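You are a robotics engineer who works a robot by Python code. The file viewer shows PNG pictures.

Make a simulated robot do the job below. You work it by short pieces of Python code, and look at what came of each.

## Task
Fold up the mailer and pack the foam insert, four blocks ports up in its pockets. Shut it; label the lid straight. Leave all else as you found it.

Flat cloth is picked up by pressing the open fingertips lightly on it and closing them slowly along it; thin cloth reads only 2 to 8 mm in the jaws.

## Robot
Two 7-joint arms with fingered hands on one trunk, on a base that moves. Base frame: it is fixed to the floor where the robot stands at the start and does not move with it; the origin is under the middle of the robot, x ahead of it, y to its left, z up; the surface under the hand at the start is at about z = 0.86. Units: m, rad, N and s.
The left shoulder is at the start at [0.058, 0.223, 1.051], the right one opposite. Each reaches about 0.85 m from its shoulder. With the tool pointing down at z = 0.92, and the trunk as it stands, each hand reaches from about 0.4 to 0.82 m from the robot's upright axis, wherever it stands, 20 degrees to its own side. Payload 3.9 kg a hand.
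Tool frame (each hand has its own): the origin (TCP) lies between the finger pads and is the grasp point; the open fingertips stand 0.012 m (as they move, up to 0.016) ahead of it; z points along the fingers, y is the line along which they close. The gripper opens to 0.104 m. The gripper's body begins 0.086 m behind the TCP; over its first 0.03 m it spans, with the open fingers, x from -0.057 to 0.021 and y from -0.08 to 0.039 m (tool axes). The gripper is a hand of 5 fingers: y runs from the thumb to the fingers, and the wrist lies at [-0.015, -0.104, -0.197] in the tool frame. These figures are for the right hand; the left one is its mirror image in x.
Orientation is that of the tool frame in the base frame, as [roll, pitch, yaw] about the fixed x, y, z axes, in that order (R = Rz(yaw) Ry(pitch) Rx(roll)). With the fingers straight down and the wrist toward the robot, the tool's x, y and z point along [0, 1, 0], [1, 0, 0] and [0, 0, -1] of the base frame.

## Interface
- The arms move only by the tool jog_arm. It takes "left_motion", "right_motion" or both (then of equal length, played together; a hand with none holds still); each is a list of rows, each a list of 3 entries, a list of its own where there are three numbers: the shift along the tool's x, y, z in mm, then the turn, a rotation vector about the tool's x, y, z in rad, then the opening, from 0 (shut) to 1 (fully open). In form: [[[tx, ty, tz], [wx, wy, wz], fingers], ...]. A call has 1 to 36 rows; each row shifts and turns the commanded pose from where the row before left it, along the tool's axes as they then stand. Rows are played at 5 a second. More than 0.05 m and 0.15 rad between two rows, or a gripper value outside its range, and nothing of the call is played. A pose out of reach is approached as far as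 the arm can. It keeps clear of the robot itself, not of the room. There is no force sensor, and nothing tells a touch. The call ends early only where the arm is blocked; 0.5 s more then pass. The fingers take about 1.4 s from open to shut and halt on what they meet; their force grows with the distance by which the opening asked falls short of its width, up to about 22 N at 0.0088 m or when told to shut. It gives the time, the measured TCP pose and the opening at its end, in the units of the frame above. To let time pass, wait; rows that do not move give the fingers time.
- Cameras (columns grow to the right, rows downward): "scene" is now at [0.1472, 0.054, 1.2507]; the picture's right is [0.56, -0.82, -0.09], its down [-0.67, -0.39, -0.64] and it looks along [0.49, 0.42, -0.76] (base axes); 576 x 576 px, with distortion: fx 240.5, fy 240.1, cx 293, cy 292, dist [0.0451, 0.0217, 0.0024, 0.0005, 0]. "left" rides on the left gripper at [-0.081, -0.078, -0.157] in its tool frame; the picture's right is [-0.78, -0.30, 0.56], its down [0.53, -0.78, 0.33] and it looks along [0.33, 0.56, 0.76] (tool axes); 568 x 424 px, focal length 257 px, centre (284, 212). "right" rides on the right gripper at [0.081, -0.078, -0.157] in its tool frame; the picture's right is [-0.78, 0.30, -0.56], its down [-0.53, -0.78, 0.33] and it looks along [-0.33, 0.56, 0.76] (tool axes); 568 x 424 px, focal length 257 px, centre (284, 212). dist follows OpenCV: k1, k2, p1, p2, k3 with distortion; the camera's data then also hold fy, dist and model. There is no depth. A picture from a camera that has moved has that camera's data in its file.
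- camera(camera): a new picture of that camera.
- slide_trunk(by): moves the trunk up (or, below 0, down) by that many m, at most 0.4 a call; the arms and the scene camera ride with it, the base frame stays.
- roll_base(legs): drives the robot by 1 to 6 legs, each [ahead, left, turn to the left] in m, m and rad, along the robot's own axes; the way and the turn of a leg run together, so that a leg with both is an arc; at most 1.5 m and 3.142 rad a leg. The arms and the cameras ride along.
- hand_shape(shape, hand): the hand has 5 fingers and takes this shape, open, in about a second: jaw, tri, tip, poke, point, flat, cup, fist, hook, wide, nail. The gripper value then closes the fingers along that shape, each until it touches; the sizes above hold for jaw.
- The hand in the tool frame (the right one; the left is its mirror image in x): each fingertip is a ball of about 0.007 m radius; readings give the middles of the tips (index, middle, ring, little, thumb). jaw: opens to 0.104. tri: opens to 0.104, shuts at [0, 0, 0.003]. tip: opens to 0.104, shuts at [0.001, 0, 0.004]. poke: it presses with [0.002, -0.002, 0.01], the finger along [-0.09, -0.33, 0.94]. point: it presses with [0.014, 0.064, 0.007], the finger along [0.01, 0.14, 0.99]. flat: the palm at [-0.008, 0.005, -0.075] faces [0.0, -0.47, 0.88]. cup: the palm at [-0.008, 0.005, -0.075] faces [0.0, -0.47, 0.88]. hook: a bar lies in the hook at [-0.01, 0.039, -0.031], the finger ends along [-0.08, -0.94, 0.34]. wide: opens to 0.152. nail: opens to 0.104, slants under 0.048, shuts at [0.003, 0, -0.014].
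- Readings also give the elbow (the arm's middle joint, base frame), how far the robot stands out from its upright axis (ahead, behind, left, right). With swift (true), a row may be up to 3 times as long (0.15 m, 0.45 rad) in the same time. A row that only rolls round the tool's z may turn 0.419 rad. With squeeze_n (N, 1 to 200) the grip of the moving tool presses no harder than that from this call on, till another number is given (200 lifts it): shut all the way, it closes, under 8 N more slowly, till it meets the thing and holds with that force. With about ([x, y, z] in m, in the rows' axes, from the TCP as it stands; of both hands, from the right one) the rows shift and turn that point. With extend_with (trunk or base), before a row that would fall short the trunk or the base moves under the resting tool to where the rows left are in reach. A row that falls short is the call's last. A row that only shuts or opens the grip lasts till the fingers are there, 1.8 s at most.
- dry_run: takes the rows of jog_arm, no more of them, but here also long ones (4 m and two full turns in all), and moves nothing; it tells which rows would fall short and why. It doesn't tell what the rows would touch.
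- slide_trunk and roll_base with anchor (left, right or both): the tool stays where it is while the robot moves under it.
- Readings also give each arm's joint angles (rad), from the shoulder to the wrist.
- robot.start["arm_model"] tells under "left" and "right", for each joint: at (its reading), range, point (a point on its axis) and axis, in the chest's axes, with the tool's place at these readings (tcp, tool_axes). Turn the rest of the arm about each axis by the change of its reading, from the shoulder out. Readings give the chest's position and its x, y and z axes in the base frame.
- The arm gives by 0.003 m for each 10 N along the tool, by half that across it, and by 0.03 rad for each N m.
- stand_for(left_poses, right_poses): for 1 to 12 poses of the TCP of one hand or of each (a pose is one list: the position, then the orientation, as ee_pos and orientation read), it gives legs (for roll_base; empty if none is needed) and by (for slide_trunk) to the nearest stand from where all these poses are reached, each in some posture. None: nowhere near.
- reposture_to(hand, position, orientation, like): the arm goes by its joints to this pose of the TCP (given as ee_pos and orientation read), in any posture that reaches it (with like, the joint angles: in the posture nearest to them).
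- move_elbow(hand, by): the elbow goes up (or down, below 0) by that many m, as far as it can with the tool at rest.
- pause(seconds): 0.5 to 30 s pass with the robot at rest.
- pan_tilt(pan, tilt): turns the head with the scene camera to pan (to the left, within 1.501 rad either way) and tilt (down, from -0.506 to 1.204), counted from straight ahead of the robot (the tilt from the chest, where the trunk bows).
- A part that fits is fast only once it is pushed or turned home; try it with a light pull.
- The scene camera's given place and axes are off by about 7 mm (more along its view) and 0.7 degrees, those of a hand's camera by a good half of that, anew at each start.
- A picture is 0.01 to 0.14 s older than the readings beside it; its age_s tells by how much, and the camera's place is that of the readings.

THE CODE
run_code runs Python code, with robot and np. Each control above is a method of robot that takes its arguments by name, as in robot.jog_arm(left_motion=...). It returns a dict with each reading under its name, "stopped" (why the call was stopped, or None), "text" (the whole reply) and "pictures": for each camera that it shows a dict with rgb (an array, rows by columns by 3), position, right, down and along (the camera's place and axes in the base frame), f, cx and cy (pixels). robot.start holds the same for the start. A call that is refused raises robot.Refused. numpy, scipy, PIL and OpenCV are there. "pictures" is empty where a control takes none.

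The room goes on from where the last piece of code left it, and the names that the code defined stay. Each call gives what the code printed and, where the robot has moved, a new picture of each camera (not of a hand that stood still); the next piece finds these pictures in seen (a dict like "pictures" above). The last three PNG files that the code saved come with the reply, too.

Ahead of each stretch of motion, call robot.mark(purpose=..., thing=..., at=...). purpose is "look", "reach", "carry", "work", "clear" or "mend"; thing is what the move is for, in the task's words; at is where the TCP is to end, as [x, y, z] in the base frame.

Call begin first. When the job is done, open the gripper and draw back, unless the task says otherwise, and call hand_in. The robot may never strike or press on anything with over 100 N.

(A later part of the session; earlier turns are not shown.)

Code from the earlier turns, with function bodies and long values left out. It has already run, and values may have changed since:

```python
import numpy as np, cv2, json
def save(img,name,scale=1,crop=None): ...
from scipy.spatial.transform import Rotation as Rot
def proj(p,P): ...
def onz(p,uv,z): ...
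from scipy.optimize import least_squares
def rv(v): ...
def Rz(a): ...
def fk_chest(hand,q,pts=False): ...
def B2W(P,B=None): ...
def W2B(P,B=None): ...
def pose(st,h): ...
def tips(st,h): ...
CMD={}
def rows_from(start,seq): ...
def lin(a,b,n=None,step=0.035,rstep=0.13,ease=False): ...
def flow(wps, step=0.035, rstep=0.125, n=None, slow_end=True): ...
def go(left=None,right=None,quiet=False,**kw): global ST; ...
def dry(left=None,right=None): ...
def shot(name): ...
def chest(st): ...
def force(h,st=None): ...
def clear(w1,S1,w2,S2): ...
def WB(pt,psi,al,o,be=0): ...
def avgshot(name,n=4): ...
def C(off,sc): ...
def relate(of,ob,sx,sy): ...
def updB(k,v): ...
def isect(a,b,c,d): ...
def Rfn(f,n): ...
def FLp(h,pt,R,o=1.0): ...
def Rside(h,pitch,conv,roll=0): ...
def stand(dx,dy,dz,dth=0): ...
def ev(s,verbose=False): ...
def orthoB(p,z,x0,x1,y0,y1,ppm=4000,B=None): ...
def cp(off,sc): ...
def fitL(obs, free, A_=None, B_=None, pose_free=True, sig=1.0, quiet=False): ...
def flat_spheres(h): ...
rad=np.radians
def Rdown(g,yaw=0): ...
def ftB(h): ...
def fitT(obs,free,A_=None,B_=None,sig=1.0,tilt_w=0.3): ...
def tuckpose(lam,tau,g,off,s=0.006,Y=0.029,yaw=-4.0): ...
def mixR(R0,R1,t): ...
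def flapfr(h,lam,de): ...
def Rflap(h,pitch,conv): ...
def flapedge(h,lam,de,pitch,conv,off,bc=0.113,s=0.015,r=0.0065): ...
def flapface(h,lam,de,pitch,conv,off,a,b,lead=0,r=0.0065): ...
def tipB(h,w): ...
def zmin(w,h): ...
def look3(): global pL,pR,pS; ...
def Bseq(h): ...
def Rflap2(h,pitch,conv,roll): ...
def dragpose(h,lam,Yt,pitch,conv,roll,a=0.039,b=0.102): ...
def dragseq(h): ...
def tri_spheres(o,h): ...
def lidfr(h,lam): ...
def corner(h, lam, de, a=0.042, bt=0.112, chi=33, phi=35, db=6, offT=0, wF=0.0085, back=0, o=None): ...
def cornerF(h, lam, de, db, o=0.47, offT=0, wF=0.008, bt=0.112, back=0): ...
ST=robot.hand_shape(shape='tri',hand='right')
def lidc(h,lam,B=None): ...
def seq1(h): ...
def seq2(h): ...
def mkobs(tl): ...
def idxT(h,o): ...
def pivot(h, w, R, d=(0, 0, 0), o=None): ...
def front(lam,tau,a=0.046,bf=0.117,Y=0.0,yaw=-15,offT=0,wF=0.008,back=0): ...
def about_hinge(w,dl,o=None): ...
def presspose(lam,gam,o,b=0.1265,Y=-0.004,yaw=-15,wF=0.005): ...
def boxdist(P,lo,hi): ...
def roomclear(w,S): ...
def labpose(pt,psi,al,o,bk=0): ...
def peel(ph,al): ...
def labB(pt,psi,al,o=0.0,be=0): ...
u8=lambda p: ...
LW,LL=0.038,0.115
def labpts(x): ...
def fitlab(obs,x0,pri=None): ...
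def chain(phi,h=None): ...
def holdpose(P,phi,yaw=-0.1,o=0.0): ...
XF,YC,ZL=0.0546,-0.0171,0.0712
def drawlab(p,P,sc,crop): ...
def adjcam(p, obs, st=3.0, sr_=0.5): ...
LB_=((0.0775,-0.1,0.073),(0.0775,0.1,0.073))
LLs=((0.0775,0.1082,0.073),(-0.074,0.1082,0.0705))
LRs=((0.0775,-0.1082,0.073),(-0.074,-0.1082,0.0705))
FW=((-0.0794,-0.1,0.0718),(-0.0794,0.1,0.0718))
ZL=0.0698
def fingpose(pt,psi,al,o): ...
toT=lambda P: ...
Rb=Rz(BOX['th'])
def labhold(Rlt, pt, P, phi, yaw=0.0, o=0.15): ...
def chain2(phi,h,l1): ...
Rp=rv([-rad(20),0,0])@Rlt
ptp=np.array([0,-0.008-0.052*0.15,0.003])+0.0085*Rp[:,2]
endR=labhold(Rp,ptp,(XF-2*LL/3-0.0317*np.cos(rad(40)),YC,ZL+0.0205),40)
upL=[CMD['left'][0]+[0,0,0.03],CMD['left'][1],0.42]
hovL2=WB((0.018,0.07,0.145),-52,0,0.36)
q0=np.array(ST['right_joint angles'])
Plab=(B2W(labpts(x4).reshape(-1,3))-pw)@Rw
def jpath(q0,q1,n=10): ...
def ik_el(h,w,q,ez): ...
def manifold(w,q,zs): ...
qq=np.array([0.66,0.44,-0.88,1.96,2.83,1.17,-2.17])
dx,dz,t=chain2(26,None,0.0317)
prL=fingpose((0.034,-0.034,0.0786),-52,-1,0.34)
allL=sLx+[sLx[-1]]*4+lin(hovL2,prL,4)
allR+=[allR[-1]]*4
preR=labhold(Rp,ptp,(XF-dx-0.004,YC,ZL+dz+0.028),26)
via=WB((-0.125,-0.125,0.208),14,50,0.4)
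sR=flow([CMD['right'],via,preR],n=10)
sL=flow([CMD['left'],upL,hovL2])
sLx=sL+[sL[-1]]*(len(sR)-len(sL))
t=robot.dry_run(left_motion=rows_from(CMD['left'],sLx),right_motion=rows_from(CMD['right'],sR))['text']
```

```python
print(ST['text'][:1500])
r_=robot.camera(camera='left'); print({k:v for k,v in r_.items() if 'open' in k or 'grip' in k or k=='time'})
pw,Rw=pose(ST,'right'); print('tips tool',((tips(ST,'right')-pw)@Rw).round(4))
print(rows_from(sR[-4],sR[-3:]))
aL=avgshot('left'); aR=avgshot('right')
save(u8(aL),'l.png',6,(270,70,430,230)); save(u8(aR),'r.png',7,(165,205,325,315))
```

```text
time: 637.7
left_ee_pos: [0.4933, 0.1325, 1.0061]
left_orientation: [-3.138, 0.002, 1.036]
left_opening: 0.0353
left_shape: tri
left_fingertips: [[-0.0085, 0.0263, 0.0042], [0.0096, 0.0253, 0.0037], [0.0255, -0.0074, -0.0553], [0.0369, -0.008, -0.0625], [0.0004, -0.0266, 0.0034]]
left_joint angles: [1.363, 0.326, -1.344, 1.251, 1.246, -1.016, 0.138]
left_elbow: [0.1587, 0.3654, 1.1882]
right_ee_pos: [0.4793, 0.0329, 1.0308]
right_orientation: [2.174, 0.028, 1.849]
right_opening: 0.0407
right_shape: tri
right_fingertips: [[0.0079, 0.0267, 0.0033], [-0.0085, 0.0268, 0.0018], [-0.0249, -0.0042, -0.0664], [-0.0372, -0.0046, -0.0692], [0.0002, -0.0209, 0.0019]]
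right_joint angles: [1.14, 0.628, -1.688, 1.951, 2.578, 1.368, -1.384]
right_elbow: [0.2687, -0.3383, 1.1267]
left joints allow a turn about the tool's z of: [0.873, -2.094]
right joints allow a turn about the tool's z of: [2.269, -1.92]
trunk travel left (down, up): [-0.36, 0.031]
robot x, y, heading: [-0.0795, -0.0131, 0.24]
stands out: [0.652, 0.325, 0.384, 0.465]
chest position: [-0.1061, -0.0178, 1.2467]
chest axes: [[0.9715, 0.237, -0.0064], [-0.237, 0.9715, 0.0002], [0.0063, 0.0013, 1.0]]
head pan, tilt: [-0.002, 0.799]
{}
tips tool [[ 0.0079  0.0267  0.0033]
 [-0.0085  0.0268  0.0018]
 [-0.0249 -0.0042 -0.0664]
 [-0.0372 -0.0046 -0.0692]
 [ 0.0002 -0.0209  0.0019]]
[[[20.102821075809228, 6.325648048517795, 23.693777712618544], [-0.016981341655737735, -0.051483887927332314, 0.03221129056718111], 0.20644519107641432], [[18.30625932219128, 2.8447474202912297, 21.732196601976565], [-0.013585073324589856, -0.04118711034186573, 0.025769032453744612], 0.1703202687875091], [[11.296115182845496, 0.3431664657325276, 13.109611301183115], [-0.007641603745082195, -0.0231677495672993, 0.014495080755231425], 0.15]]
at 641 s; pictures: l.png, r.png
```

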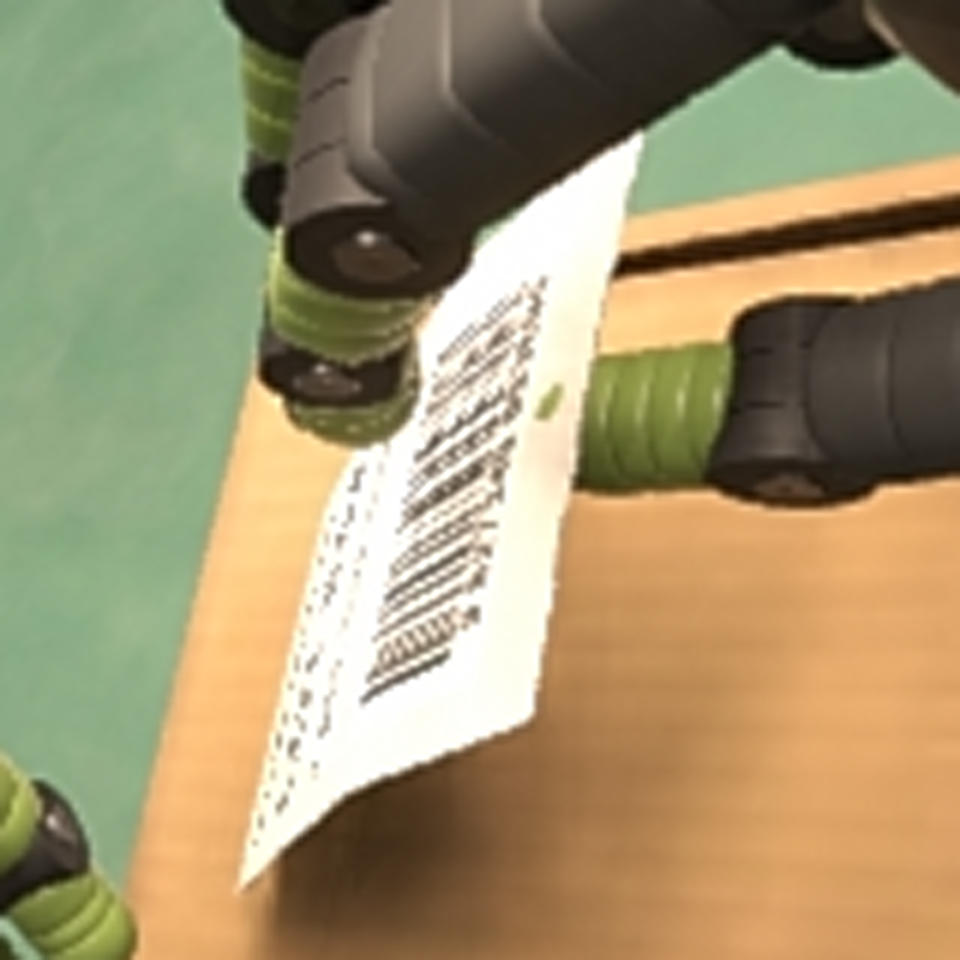

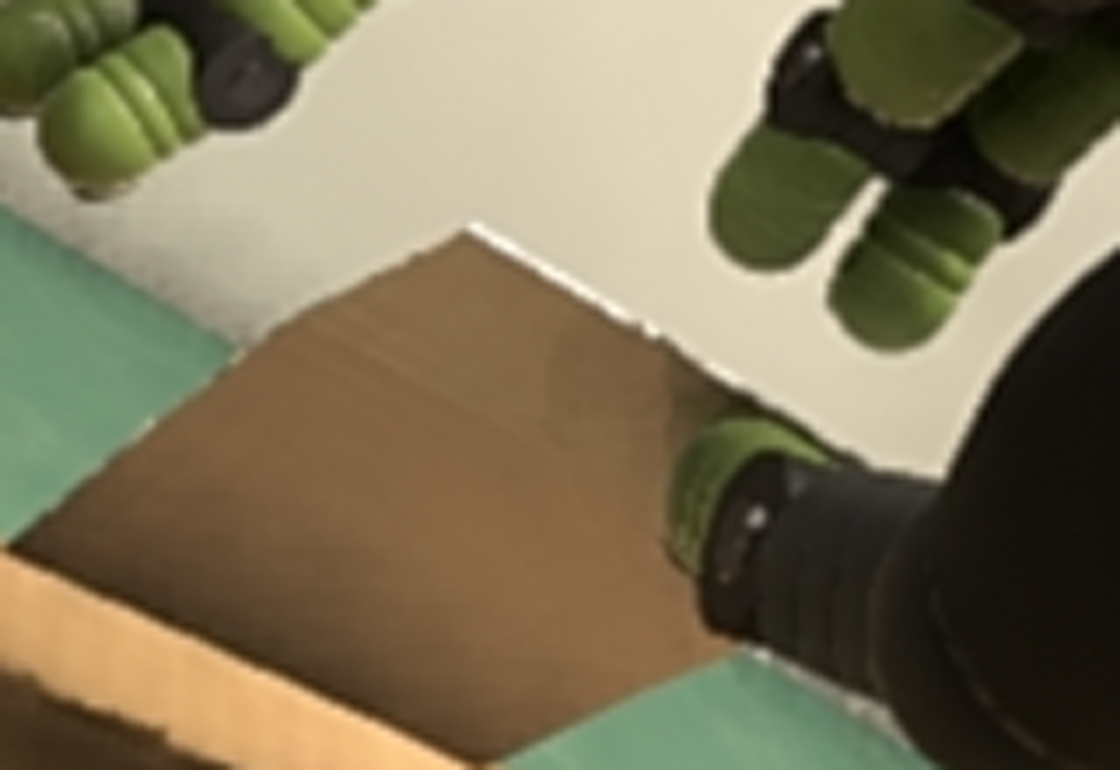

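```python
pR1=shot('right'); pL1=shot('left')
save(pR1['rgb'],'r.png',4,(130,170,380,380)); save(pL1['rgb'],'l.png',5,(250,60,450,260))
print(r_.keys()); print(r_['text'][:300])
```

```text
dict_keys(['stopped', 'text', 'taken', 'pictures'])
taken
at 641 s; pictures: r.png, l.png
```

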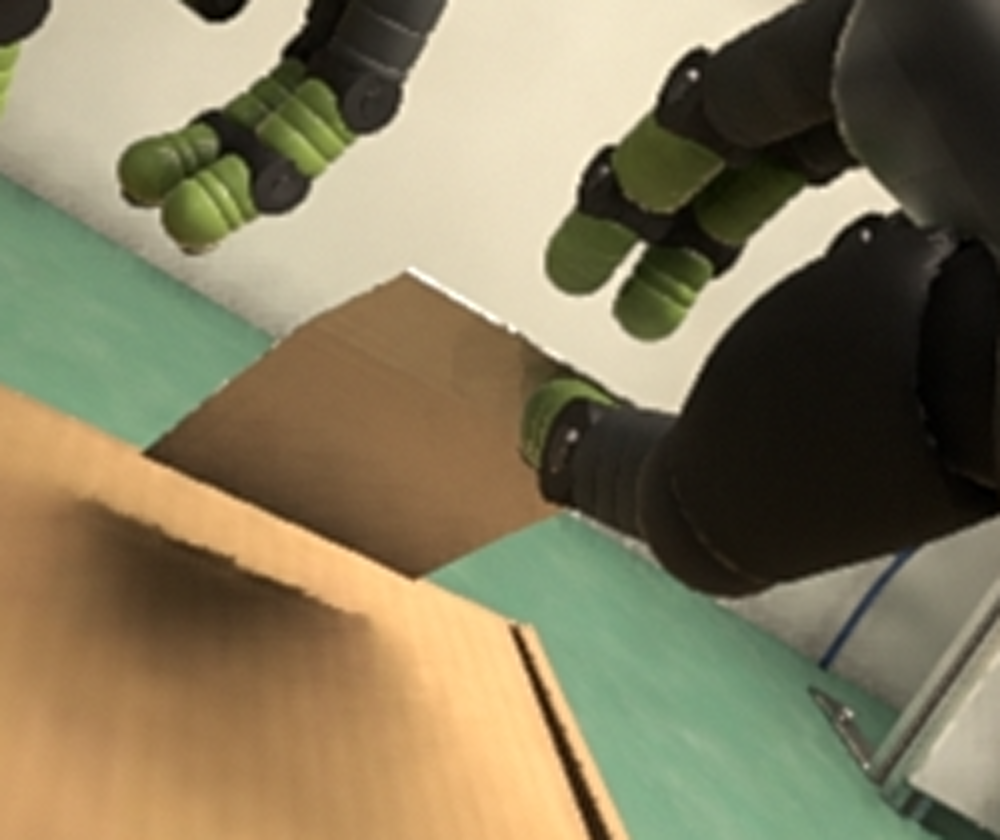

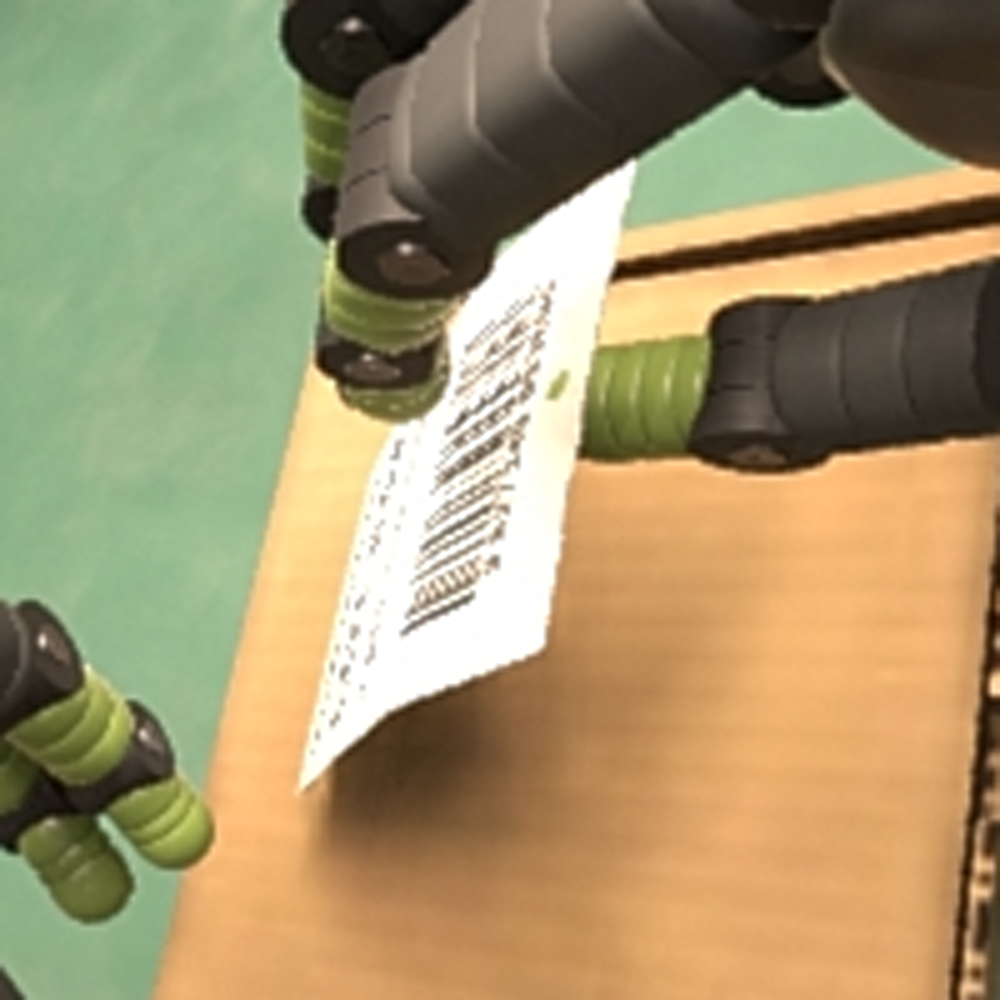

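```python
t=robot.dry_run(right_motion=[[[0,0,0],[0,0,0],0.15]])['text']; print(t)
import re
T_=np.array(eval(t[t.index('[['):t.rindex(']]')+2])); print(((T_-pw)@Rw).round(4)); print(W2B(T_).round(4))
aL=avgshot('left'); aR=avgshot('right')
save(u8(aL),'l.png',3,(250,70,500,400)); save(u8(aR),'r.png',3,(0,200,340,424))
```

```text
every row is in reach
right fingertips at the last pose, as now bent (base frame): [[0.487, 0.044, 1.041], [0.493, 0.027, 1.041], [0.437, -0.005, 1.057], [0.435, -0.017, 1.06], [0.473, 0.03, 1.016]]
[[ 0.0083  0.0145  0.0027]
 [-0.0097  0.0147  0.0039]
 [-0.0255 -0.008  -0.0565]
 [-0.0366 -0.0087 -0.0624]
 [-0.0006 -0.0161  0.0028]]
[[-0.0202 -0.0092  0.181 ]
 [-0.0207 -0.0272  0.181 ]
 [-0.0845 -0.0367  0.197 ]
 [-0.0908 -0.0472  0.2   ]
 [-0.0383 -0.0172  0.156 ]]
at 641 s; pictures: scene, right, l.png, r.png
```

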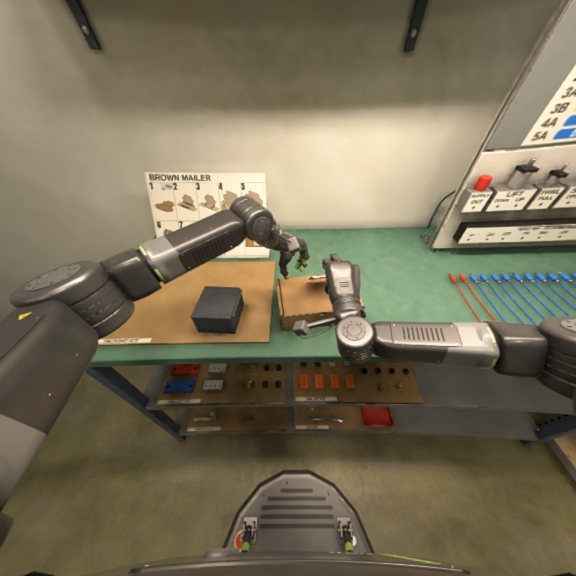

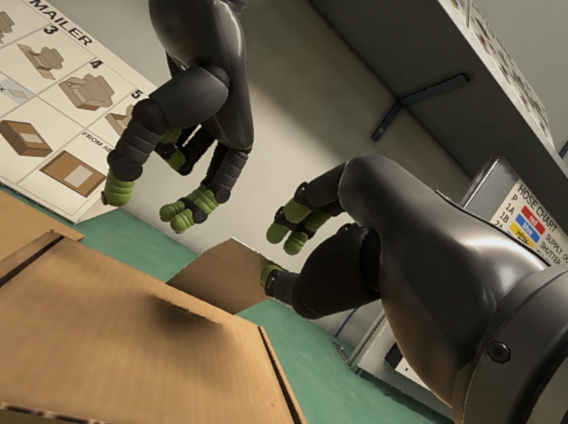

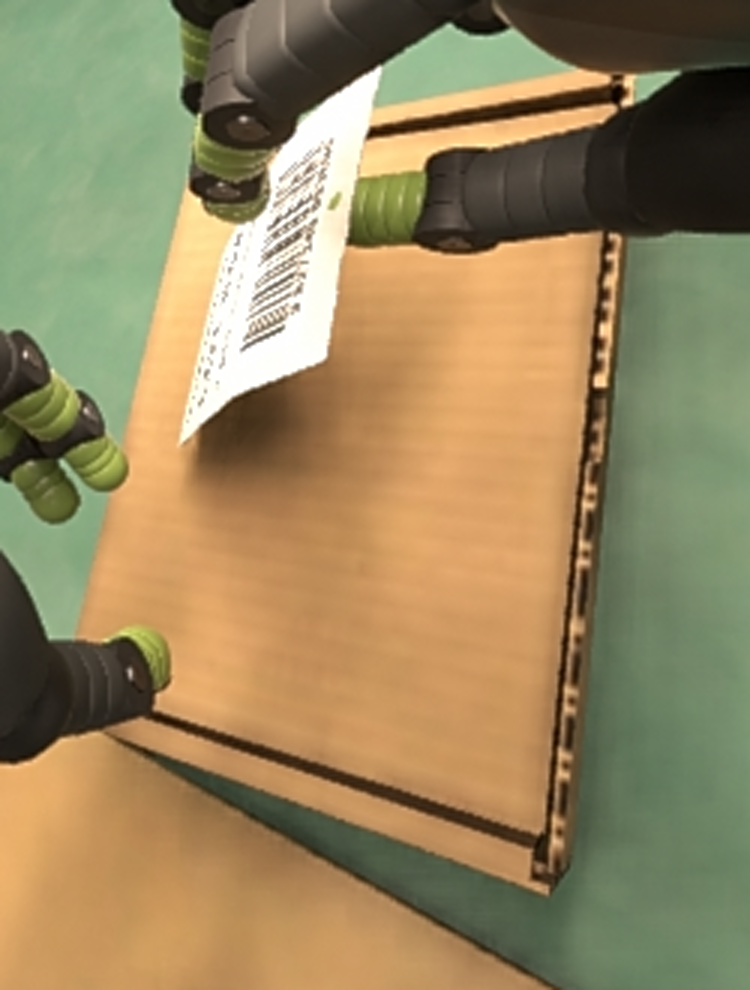

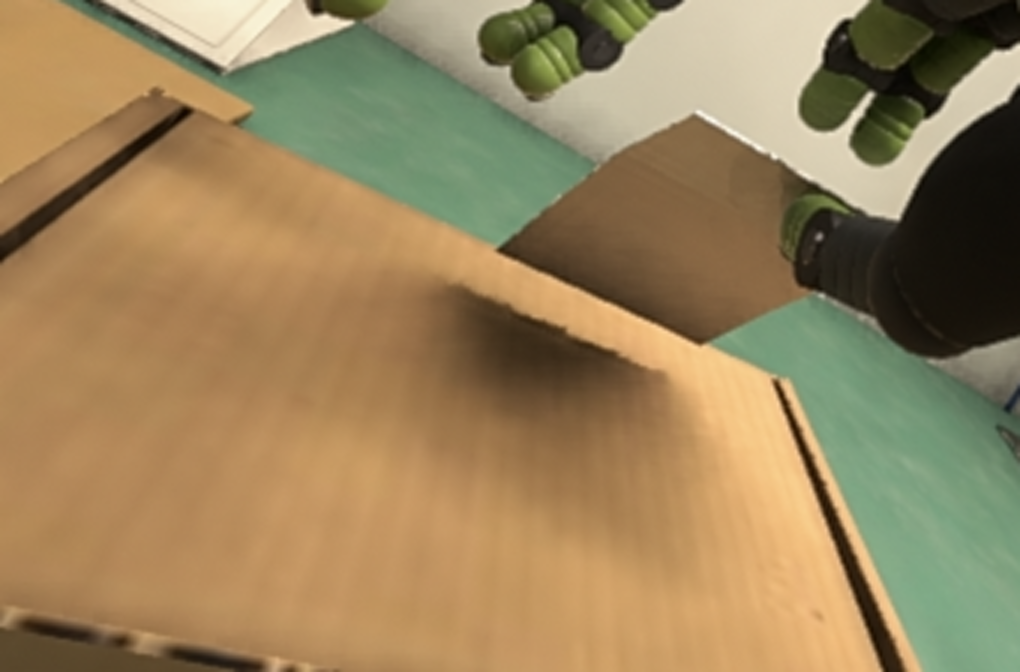

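```python
print(LB_,LLs,LRs,FW)
cR=cp((165,205),7); cL=cp((270,70),6)
obs=[(aR,(0,0),cR(470,228),1),(aR,(3,0),cR(5,545),1),(aR,(3,1),cR(485,768),1),(aR,((0,0),(0,1)),cR(560,282),1),(aR,((0,0),(0,1)),cR(700,365),1),(aR,((0,0),(1,0)),cR(370,280),1),
     (aL,(0,0),cL(533,717),1),(aL,((0,0),(0,1)),cL(580,455),1),(aL,((0,0),(0,1)),cL(640,140),1),(aL,(1,0),cL(345,797),0.5),(aL,(3,0),cL(240,890),1)]
x5=fitlab(obs,np.array([-42,-17,165,0,35,0,12,4.]),pri=lambda x:[0.3*(x[6]-12),0.5*(x[7]-3.5)])
P5=labpts(x5); print(P5.round(4))
save(drawlab(aL,P5,6,(270,70,430,230)),'l.png'); save(drawlab(aR,P5,7,(155,205,325,325)),'r.png')
for o in(0.15,0.25,0.35,0.45): print(o,proj(aR,pw+Rw@[0,-0.008-0.052*o,0.003]).round(0),proj(aR,pw+Rw@[0.0087,0.0075+0.052*o,0.004]).round(0),proj(aR,pw+Rw@[-0.0087,0.0075+0.052*o,0.004]).round(0))
```

```text
((0.0775, -0.1, 0.073), (0.0775, 0.1, 0.073)) ((0.0775, 0.1082, 0.073), (-0.074, 0.1082, 0.0705)) ((0.0775, -0.1082, 0.073), (-0.074, -0.1082, 0.0705)) ((-0.0794, -0.1, 0.0718), (-0.0794, 0.1, 0.0718))
near [-37.6 -15.1 164.7] yaw,pitch,roll [-0.3 35.1 -0.3] bends [13.4  3.7] 
res [ 2.1  0.8  1.2  0.4  0.1 -0.2  0.3 -0.1  0.6 -1.   2.3 -0.  -0.1  0.1 -0.3 -0.2  1.9  0.   0. ]
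sd [0.2  0.16 0.2  0.2  0.6  0.2  0.92 0.8 ]
[[[-0.0374  0.0229  0.1645]
  [-0.0378 -0.0531  0.1648]]

 [[-0.0061  0.0226  0.1425]
  [-0.0065 -0.0534  0.1428]]

 [[ 0.0194  0.0223  0.1138]
  [ 0.019  -0.0537  0.1141]]

 [[ 0.0429  0.0221  0.0835]
  [ 0.0425 -0.0539  0.0839]]]
0.15 [[272. 276.]] [[276. 234.]] [[293. 245.]]
0.25 [[270. 283.]] [[278. 228.]] [[295. 239.]]
0.35 [[267. 290.]] [[280. 223.]] [[297. 234.]]
0.45 [[265. 297.]] [[282. 217.]] [[299. 229.]]
at 641 s; pictures: l.png, r.png
```

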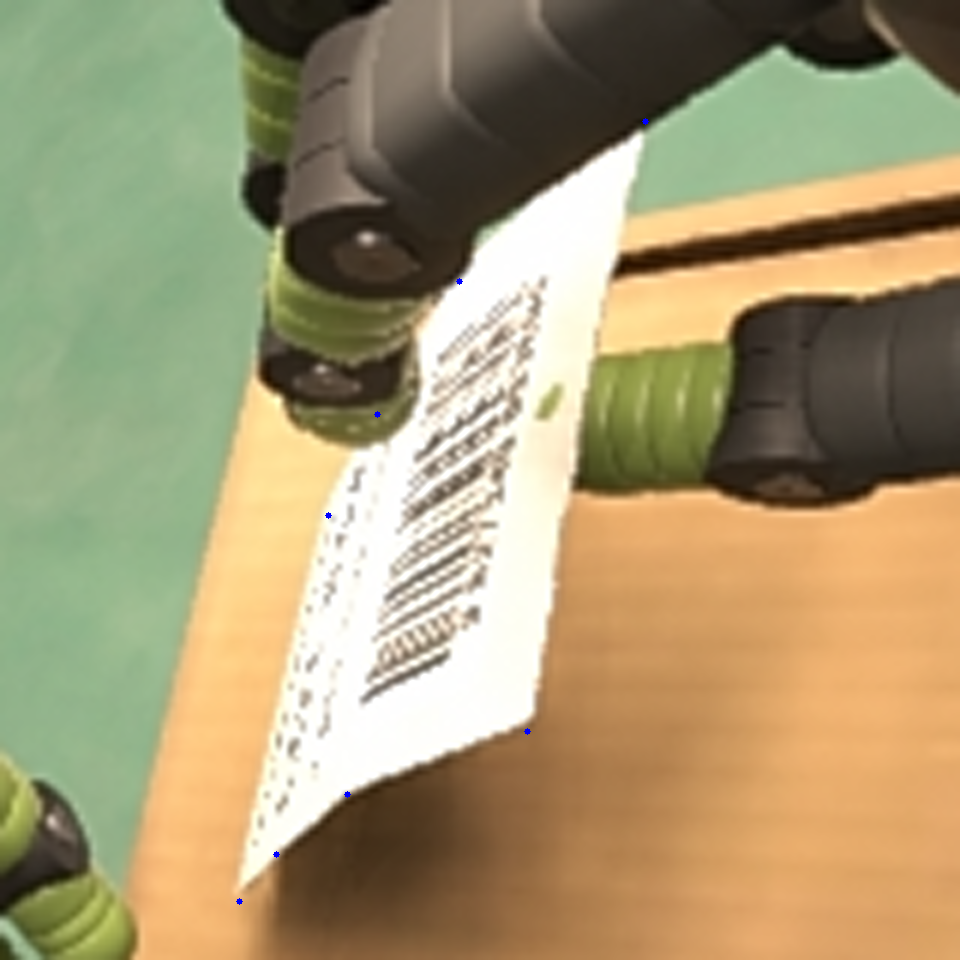

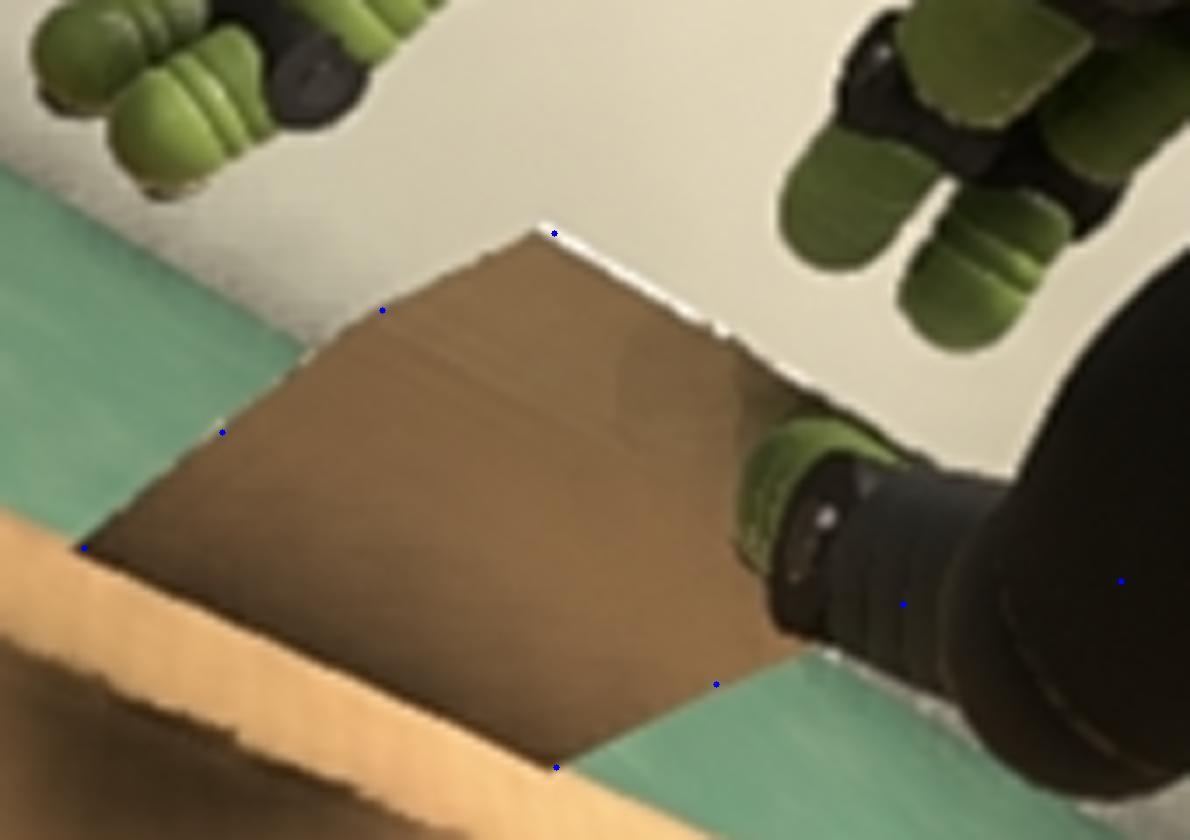

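```python
c3L=cp((250,70),3); c3R=cp((0,200),3)
bL=adjcam(aL,[(LB_,c3L(185,205)),(LB_,c3L(130,430)),(LB_,c3L(80,620)),(LLs,c3L(160,712)),(LLs,c3L(350,775)),(LLs,c3L(530,833)),(LRs,c3L(400,133)),(LRs,c3L(600,102)),(FW,c3L(612,270)),(FW,c3L(603,380)),(FW,c3L(580,600)),(FW,c3L(563,800))])
bR=adjcam(aR,[(LB_,c3R(300,155)),(LB_,c3R(500,250)),(LB_,c3R(740,362)),(LLs,c3R(20,255)),(LLs,c3R(185,118)),(LRs,c3R(775,382)),(LRs,c3R(875,655)),(FW,c3R(100,632)),(FW,c3R(300,668))])
obsb=[((bL if p is aL else bR),k,uv,w) for p,k,uv,w in obs]
x6=fitlab(obsb,x5,pri=lambda x:[0.3*(x[6]-12),0.5*(x[7]-3.5)]); print(labpts(x6).round(4))
```

```text
cam [-1.9 -1.6  1.5  0.3 -0.6 -0. ] res [-0.7 -0.9  0.1  0.3  0.3  0.  -0.6 -0.3  0.5  0.1  0.5 -0.1]
cam [ 0.3 -1.1  3.6 -0.1 -0.2 -0.1] res [-0.2 -0.5 -0.4 -0.7  1.1 -1.3  0.7 -0.1  0.4]
near [-39.5 -15.6 169.3] yaw,pitch,roll [-0.5 35.1 -0.6] bends [12.7  3.6] 
res [ 1.2  0.5  0.6  0.3  0.  -0.3  0.1 -0.1  0.2 -0.7  1.4 -0.1 -0.2  0.4 -0.6  0.   1.  -0.  -0. ]
sd [0.2  0.16 0.2  0.2  0.6  0.2  0.92 0.8 ]
[[[-0.0392  0.0224  0.1689]
  [-0.0399 -0.0536  0.1697]]

 [[-0.0079  0.0219  0.1469]
  [-0.0085 -0.0541  0.1477]]

 [[ 0.0179  0.0214  0.1185]
  [ 0.0172 -0.0546  0.1193]]

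 [[ 0.0418  0.0209  0.0885]
  [ 0.0411 -0.0551  0.0893]]]
at 641 s; pictures: none, as the robot has not moved
```

```python
pw,Rw=CMD['right'][0],CMD['right'][1]
Rl=Rz(rad(x5[3]))@rv([rad(x5[5]),0,0])@rv([0,rad(x5[4]),0]); Rlt=Rw.T@Rb@Rl
l1=0.0339; Ph=x5[:3]/1000+Rl[:,0]*(LL/3-l1); pt=Rw.T@(B2W(Ph)-pw); print(Ph.round(4),pt.round(4),Rlt.round(3))
XF2,YC2,ZL2=0.0610,-0.0195,0.069
def hp(h,phi=35):
    dx,dz,t=chain2(phi,h,l1); w=labhold(Rlt,pt,(XF2-dx,YC2,ZL2+h),phi,yaw=0.2); return w
hs=[0.084,0.074,0.062,0.050,0.039,0.029,0.022,0.0188]
lay2=[hp(h) for h in hs[:-1]]+[labhold(Rlt,pt,(XF2-2*LL/3-l1*np.cos(rad(35)),YC2,ZL2+0.0188),35,yaw=0.2)]
for w in lay2: print(W2B(w[0]).round(4))
endR=lay2[-1]; SR=tri_spheres(0.15,'right')
a=SR[:,:3]@endR[1].T+endR[0]; aB=W2B(a); m=aB[:,0]>-0.10; print('low over lid',(aB[m,2]-SR[m,3]).min()-ZL2)
for psi in(-50,-54,-58):
    o=0.34; w=fingpose((0.036,-0.036,0.0786),psi,1.7,o)
    th=W2B(w[0]+w[1]@[0,-0.008-0.052*o,0.003]); f1=W2B(w[0]+w[1]@[0.0087,0.0075+0.052*o,0.004]); f2=W2B(w[0]+w[1]@[-0.0087,0.0075+0.052*o,0.004])
    print(psi,'clear %.4f'%clear(w,tri_spheres(o,'left'),endR,SR),'thumb',th.round(4),'f',f1.round(4),f2.round(4))
```

```text
[-0.034  -0.0152  0.1621] [ 0.0021 -0.0079  0.0027] [[ 0.084  0.996  0.028]
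 [-0.013 -0.027  1.   ]
 [ 0.996 -0.085  0.011]]
[-0.0147 -0.0216  0.1611]
[-0.0186 -0.0216  0.1511]
[-0.0284 -0.0216  0.1391]
[-0.0348 -0.0216  0.1271]
[-0.0384 -0.0216  0.1161]
[-0.0402 -0.0216  0.1061]
[-0.0413 -0.0216  0.0991]
[-0.0414 -0.0216  0.0959]
low over lid 0.004680762405757433
-50 clear 0.0163 thumb [0.0033 0.003  0.0781] f [ 0.0427 -0.0304  0.0786] [ 0.0293 -0.0416  0.0786]
-54 clear 0.0203 thumb [0.0061 0.0052 0.0781] f [ 0.043  -0.0309  0.0786] [ 0.029  -0.0411  0.0786]
-58 clear 0.0244 thumb [0.009  0.0071 0.0781] f [ 0.0434 -0.0314  0.0786] [ 0.0286 -0.0406  0.0786]
at 641 s; pictures: none, as the robot has not moved
```

```python
robot.mark(purpose='carry',thing='label onto the lid',at=[float(v) for v in endR[0]])
first=lin(CMD['right'],lay2[0],2)
go(right=first+lay2[1:])
print(force('right'))
aL=avgshot('left'); aR=avgshot('right')
save(u8(aL),'l.png',4,(250,70,500,400)); save(u8(aR),'r.png',4,(100,130,400,380))
```

```text
right tcpB [-0.0422 -0.021   0.0973] err mm [-0.9  0.6  1.4] rot [ 0.006  0.    -0.003] open 0.0177 idx [-0.0306 -0.0123  0.1081] thb [-0.0494 -0.0206  0.0818] q [ 1.03  0.6  -1.78  1.81  2.41  1.36 -1.22]
[-1.5  3.6  6.3]
at 643 s; pictures: scene, right, l.png, r.png
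```

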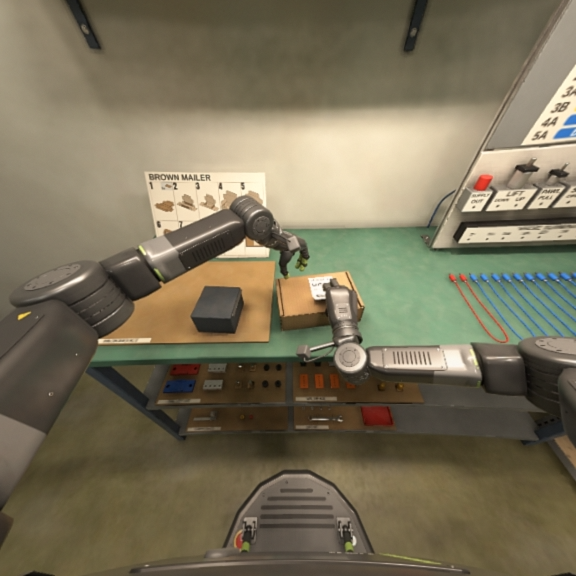

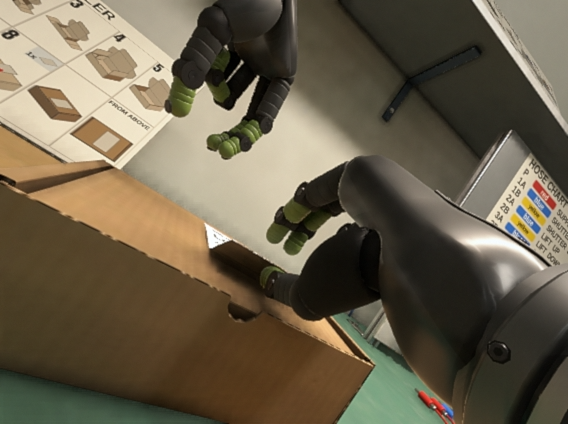

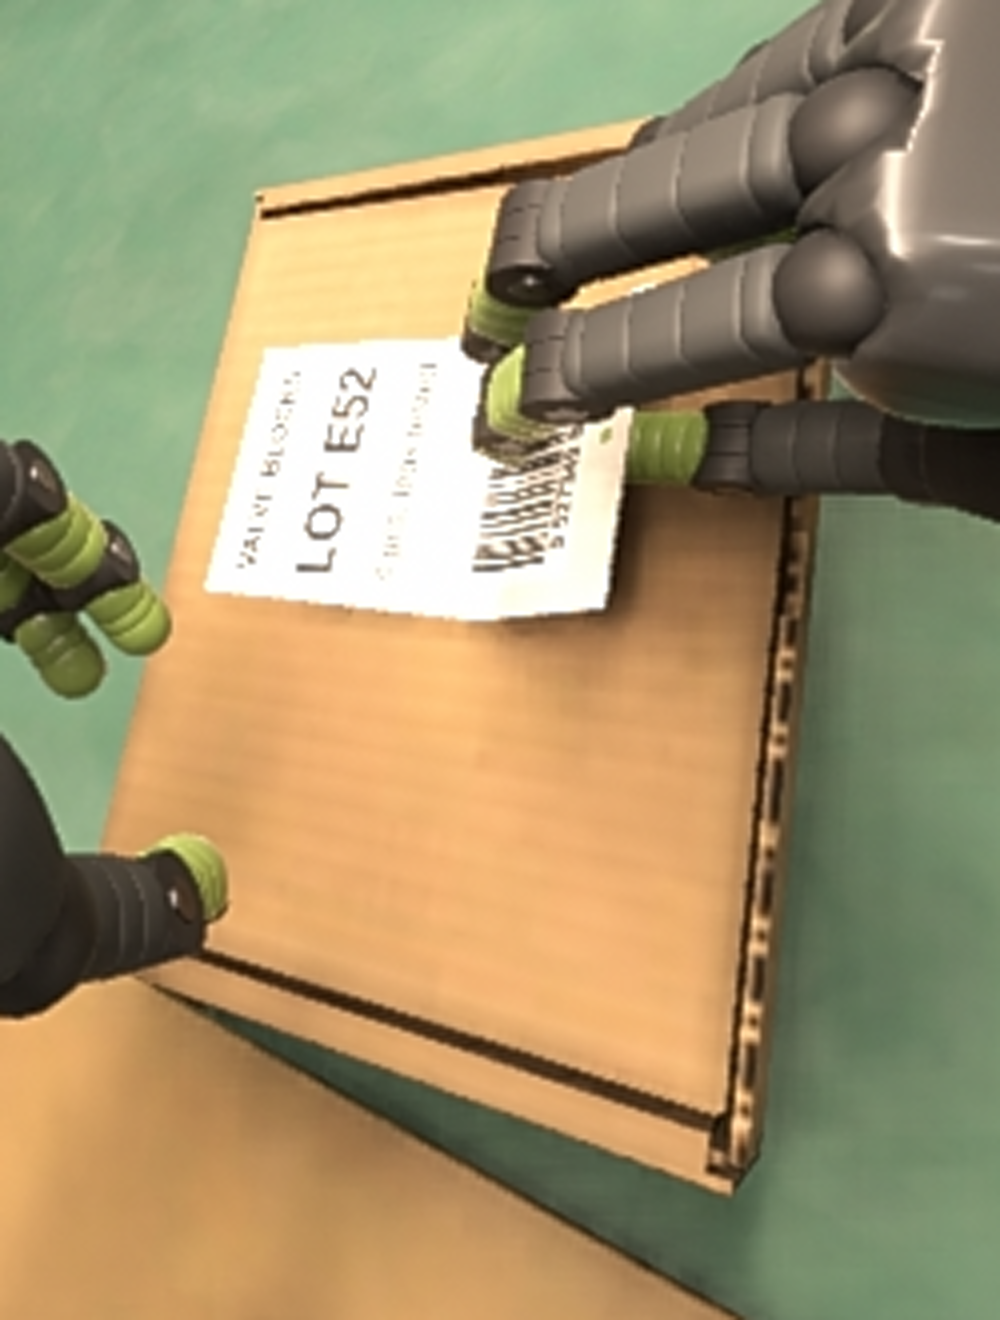

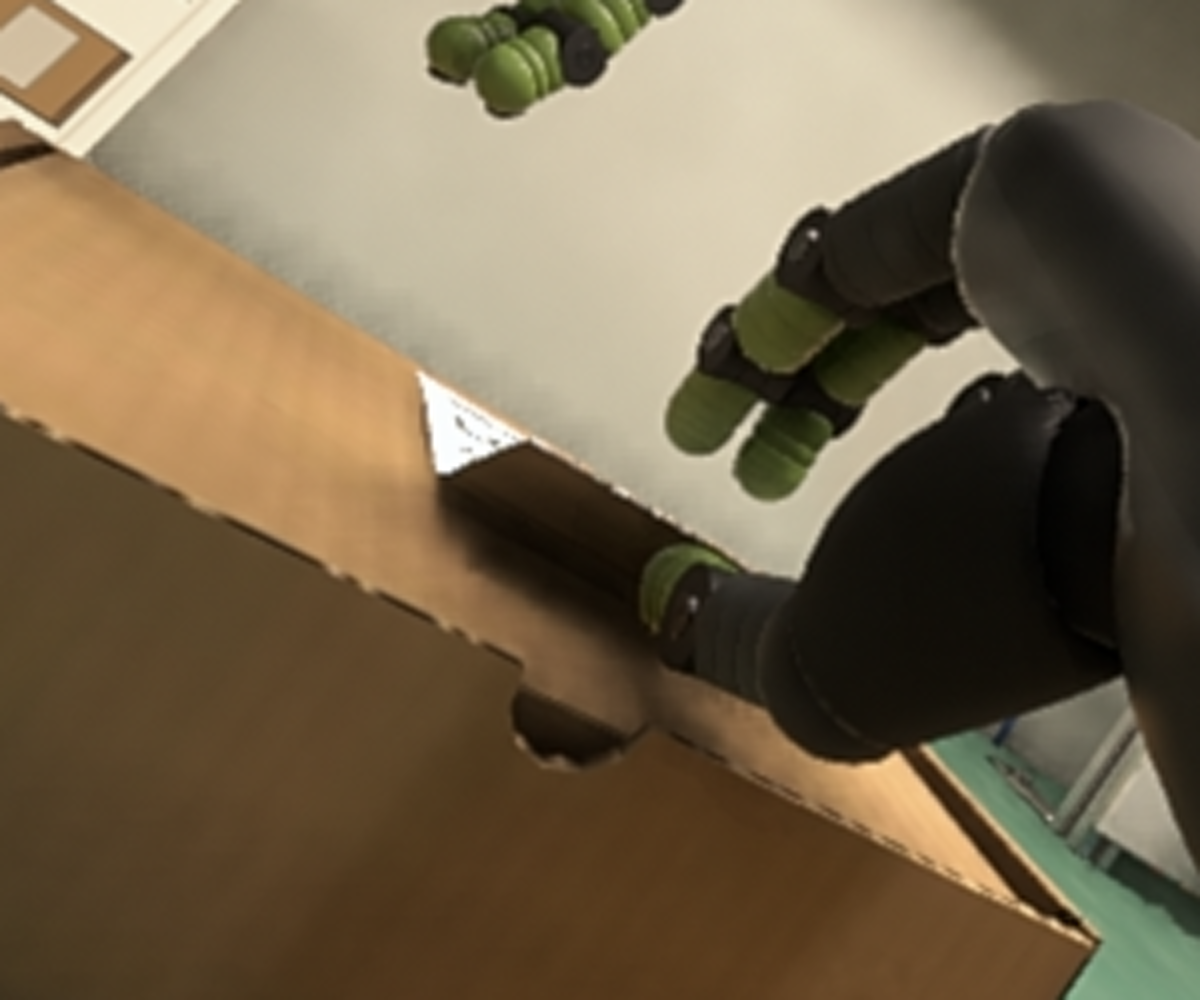

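```python
c4=cp((250,70),4)
bL=adjcam(aL,[(LB_,c4(250,245)),(LB_,c4(192,490)),(LB_,c4(110,825)),(LLs,c4(213,951)),(LLs,c4(467,1035)),(LLs,c4(707,1112)),(LRs,c4(280,214)),(LRs,c4(480,186)),(FW,c4(795,560)),(FW,c4(773,800)),(FW,c4(750,1070))])
for n,uv in dict(farL=c4(204,590),farR=c4(265,348),left1=c4(330,603),hingeL=c4(470,620),right1=c4(440,337)).items():
    print(n,W2B(onz(bL,uv,0.86+0.0725)).round(4))
im=orthoB(bL,0.0725,-0.09,0.09,-0.125,0.125); save(im,'o.png')
```

```text
cam [-0.3 -2.8  1.8  0.5 -0.2  0.1] res [-0.3 -0.7 -0.7  0.5  0.4 -0.1 -1.  -0.2  0.8  0.5 -0.2]
farL [[0.0641 0.0153 0.0725]]
farR [[ 0.0626 -0.0623  0.0725]]
left1 [[0.0239 0.016  0.0725]]
hingeL [[-0.0136  0.0173  0.0725]]
right1 [[ 0.0077 -0.0611  0.0725]]
at 643 s; pictures: o.png
```

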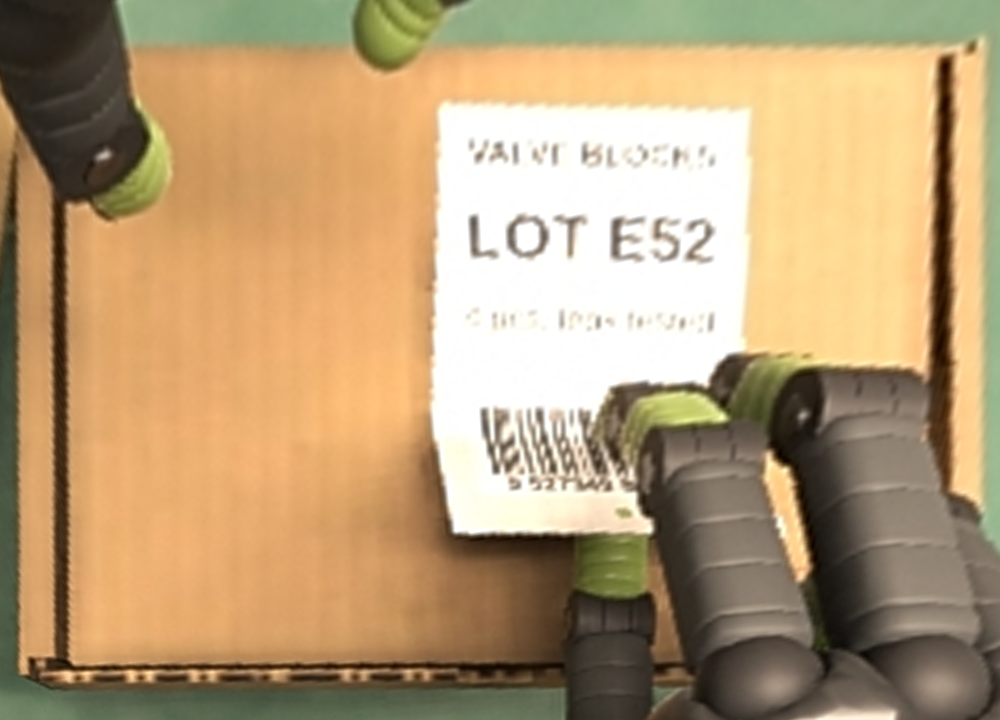

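```python
th_=tips(ST,'right')[4]; Q=Rz(rad(1.2))
trim=[th_+Q@(CMD['right'][0]-th_)+Rb@[-0.002,0.0003,-0.0005],Q@CMD['right'][1],0.15]
oL=0.39
pr0=fingpose((0.040,-0.037,0.090),-45,1.7,oL); pr1=fingpose((0.040,-0.037,0.080),-45,1.7,oL); pr2=fingpose((0.040,-0.037,0.0712),-45,1.7,oL)
mid=fingpose((0.047,-0.020,0.112),-48,1,oL)
sL=flow([CMD['left'],mid,pr0])+[pr1]+lin(pr1,pr2,2)+[pr2]*9
print([round(clear(a,tri_spheres(a[2],'left'),trim,SR),3) for a in sL[:10]],W2B(pr2[0]+pr2[1]@[0,-0.008-0.052*oL,0.003]).round(4))
if min(clear(a,tri_spheres(a[2],'left'),trim,SR) for a in sL)>0.004:
    robot.mark(purpose='work',thing='label (press it onto the lid)',at=[float(v) for v in pr2[0]])
    go(left=sL,right=lin(CMD['right'],trim,2))
    print(force('left'),force('right'),ftB('left'),ftB('right')[4])
    aL=avgshot('left'); aR=avgshot('right')
    save(u8(aL),'l.png',4,(200,130,480,400)); save(u8(aR),'r.png',4,(100,130,400,380))
```

```text
[np.float64(0.063), np.float64(0.048), np.float64(0.03), np.float64(0.016), np.float64(0.015), np.float64(0.014), np.float64(0.013), np.float64(0.013), np.float64(0.013), np.float64(0.013)] [0.0004 0.0026 0.0705]
left tcpB [ 0.0207 -0.0171  0.0827] err mm [0.4 0.2 8.3] rot [ 0.001 -0.003 -0.007] open 0.0423 idx [ 0.0328 -0.0425  0.0793] thb [-0.0002  0.0038  0.0787] q [ 1.3   0.06 -1.44  0.99  1.06 -0.87  0.34]
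right tcpB [-0.0437 -0.0218  0.095 ] err mm [-0.4 -0.7 -0.4] rot [ 0.006 -0.003 -0.001] open 0.0177 idx [-0.0323 -0.0129  0.1058] thb [-0.0509 -0.0216  0.0794] q [ 1.03  0.61 -1.78  1.82  2.4   1.33 -1.21]
[ 3.3  0.8 27.8] [-2.4 -4.5 -2.9] [[ 0.0328 -0.0425  0.0793]
 [ 0.0462 -0.0296  0.0796]
 [ 0.0323  0.0072  0.1378]
 [ 0.0399  0.0158  0.145 ]
 [-0.0002  0.0038  0.0787]] [-0.0509 -0.0216  0.0794]
at 647 s; pictures: scene, left, l.png, r.png
```

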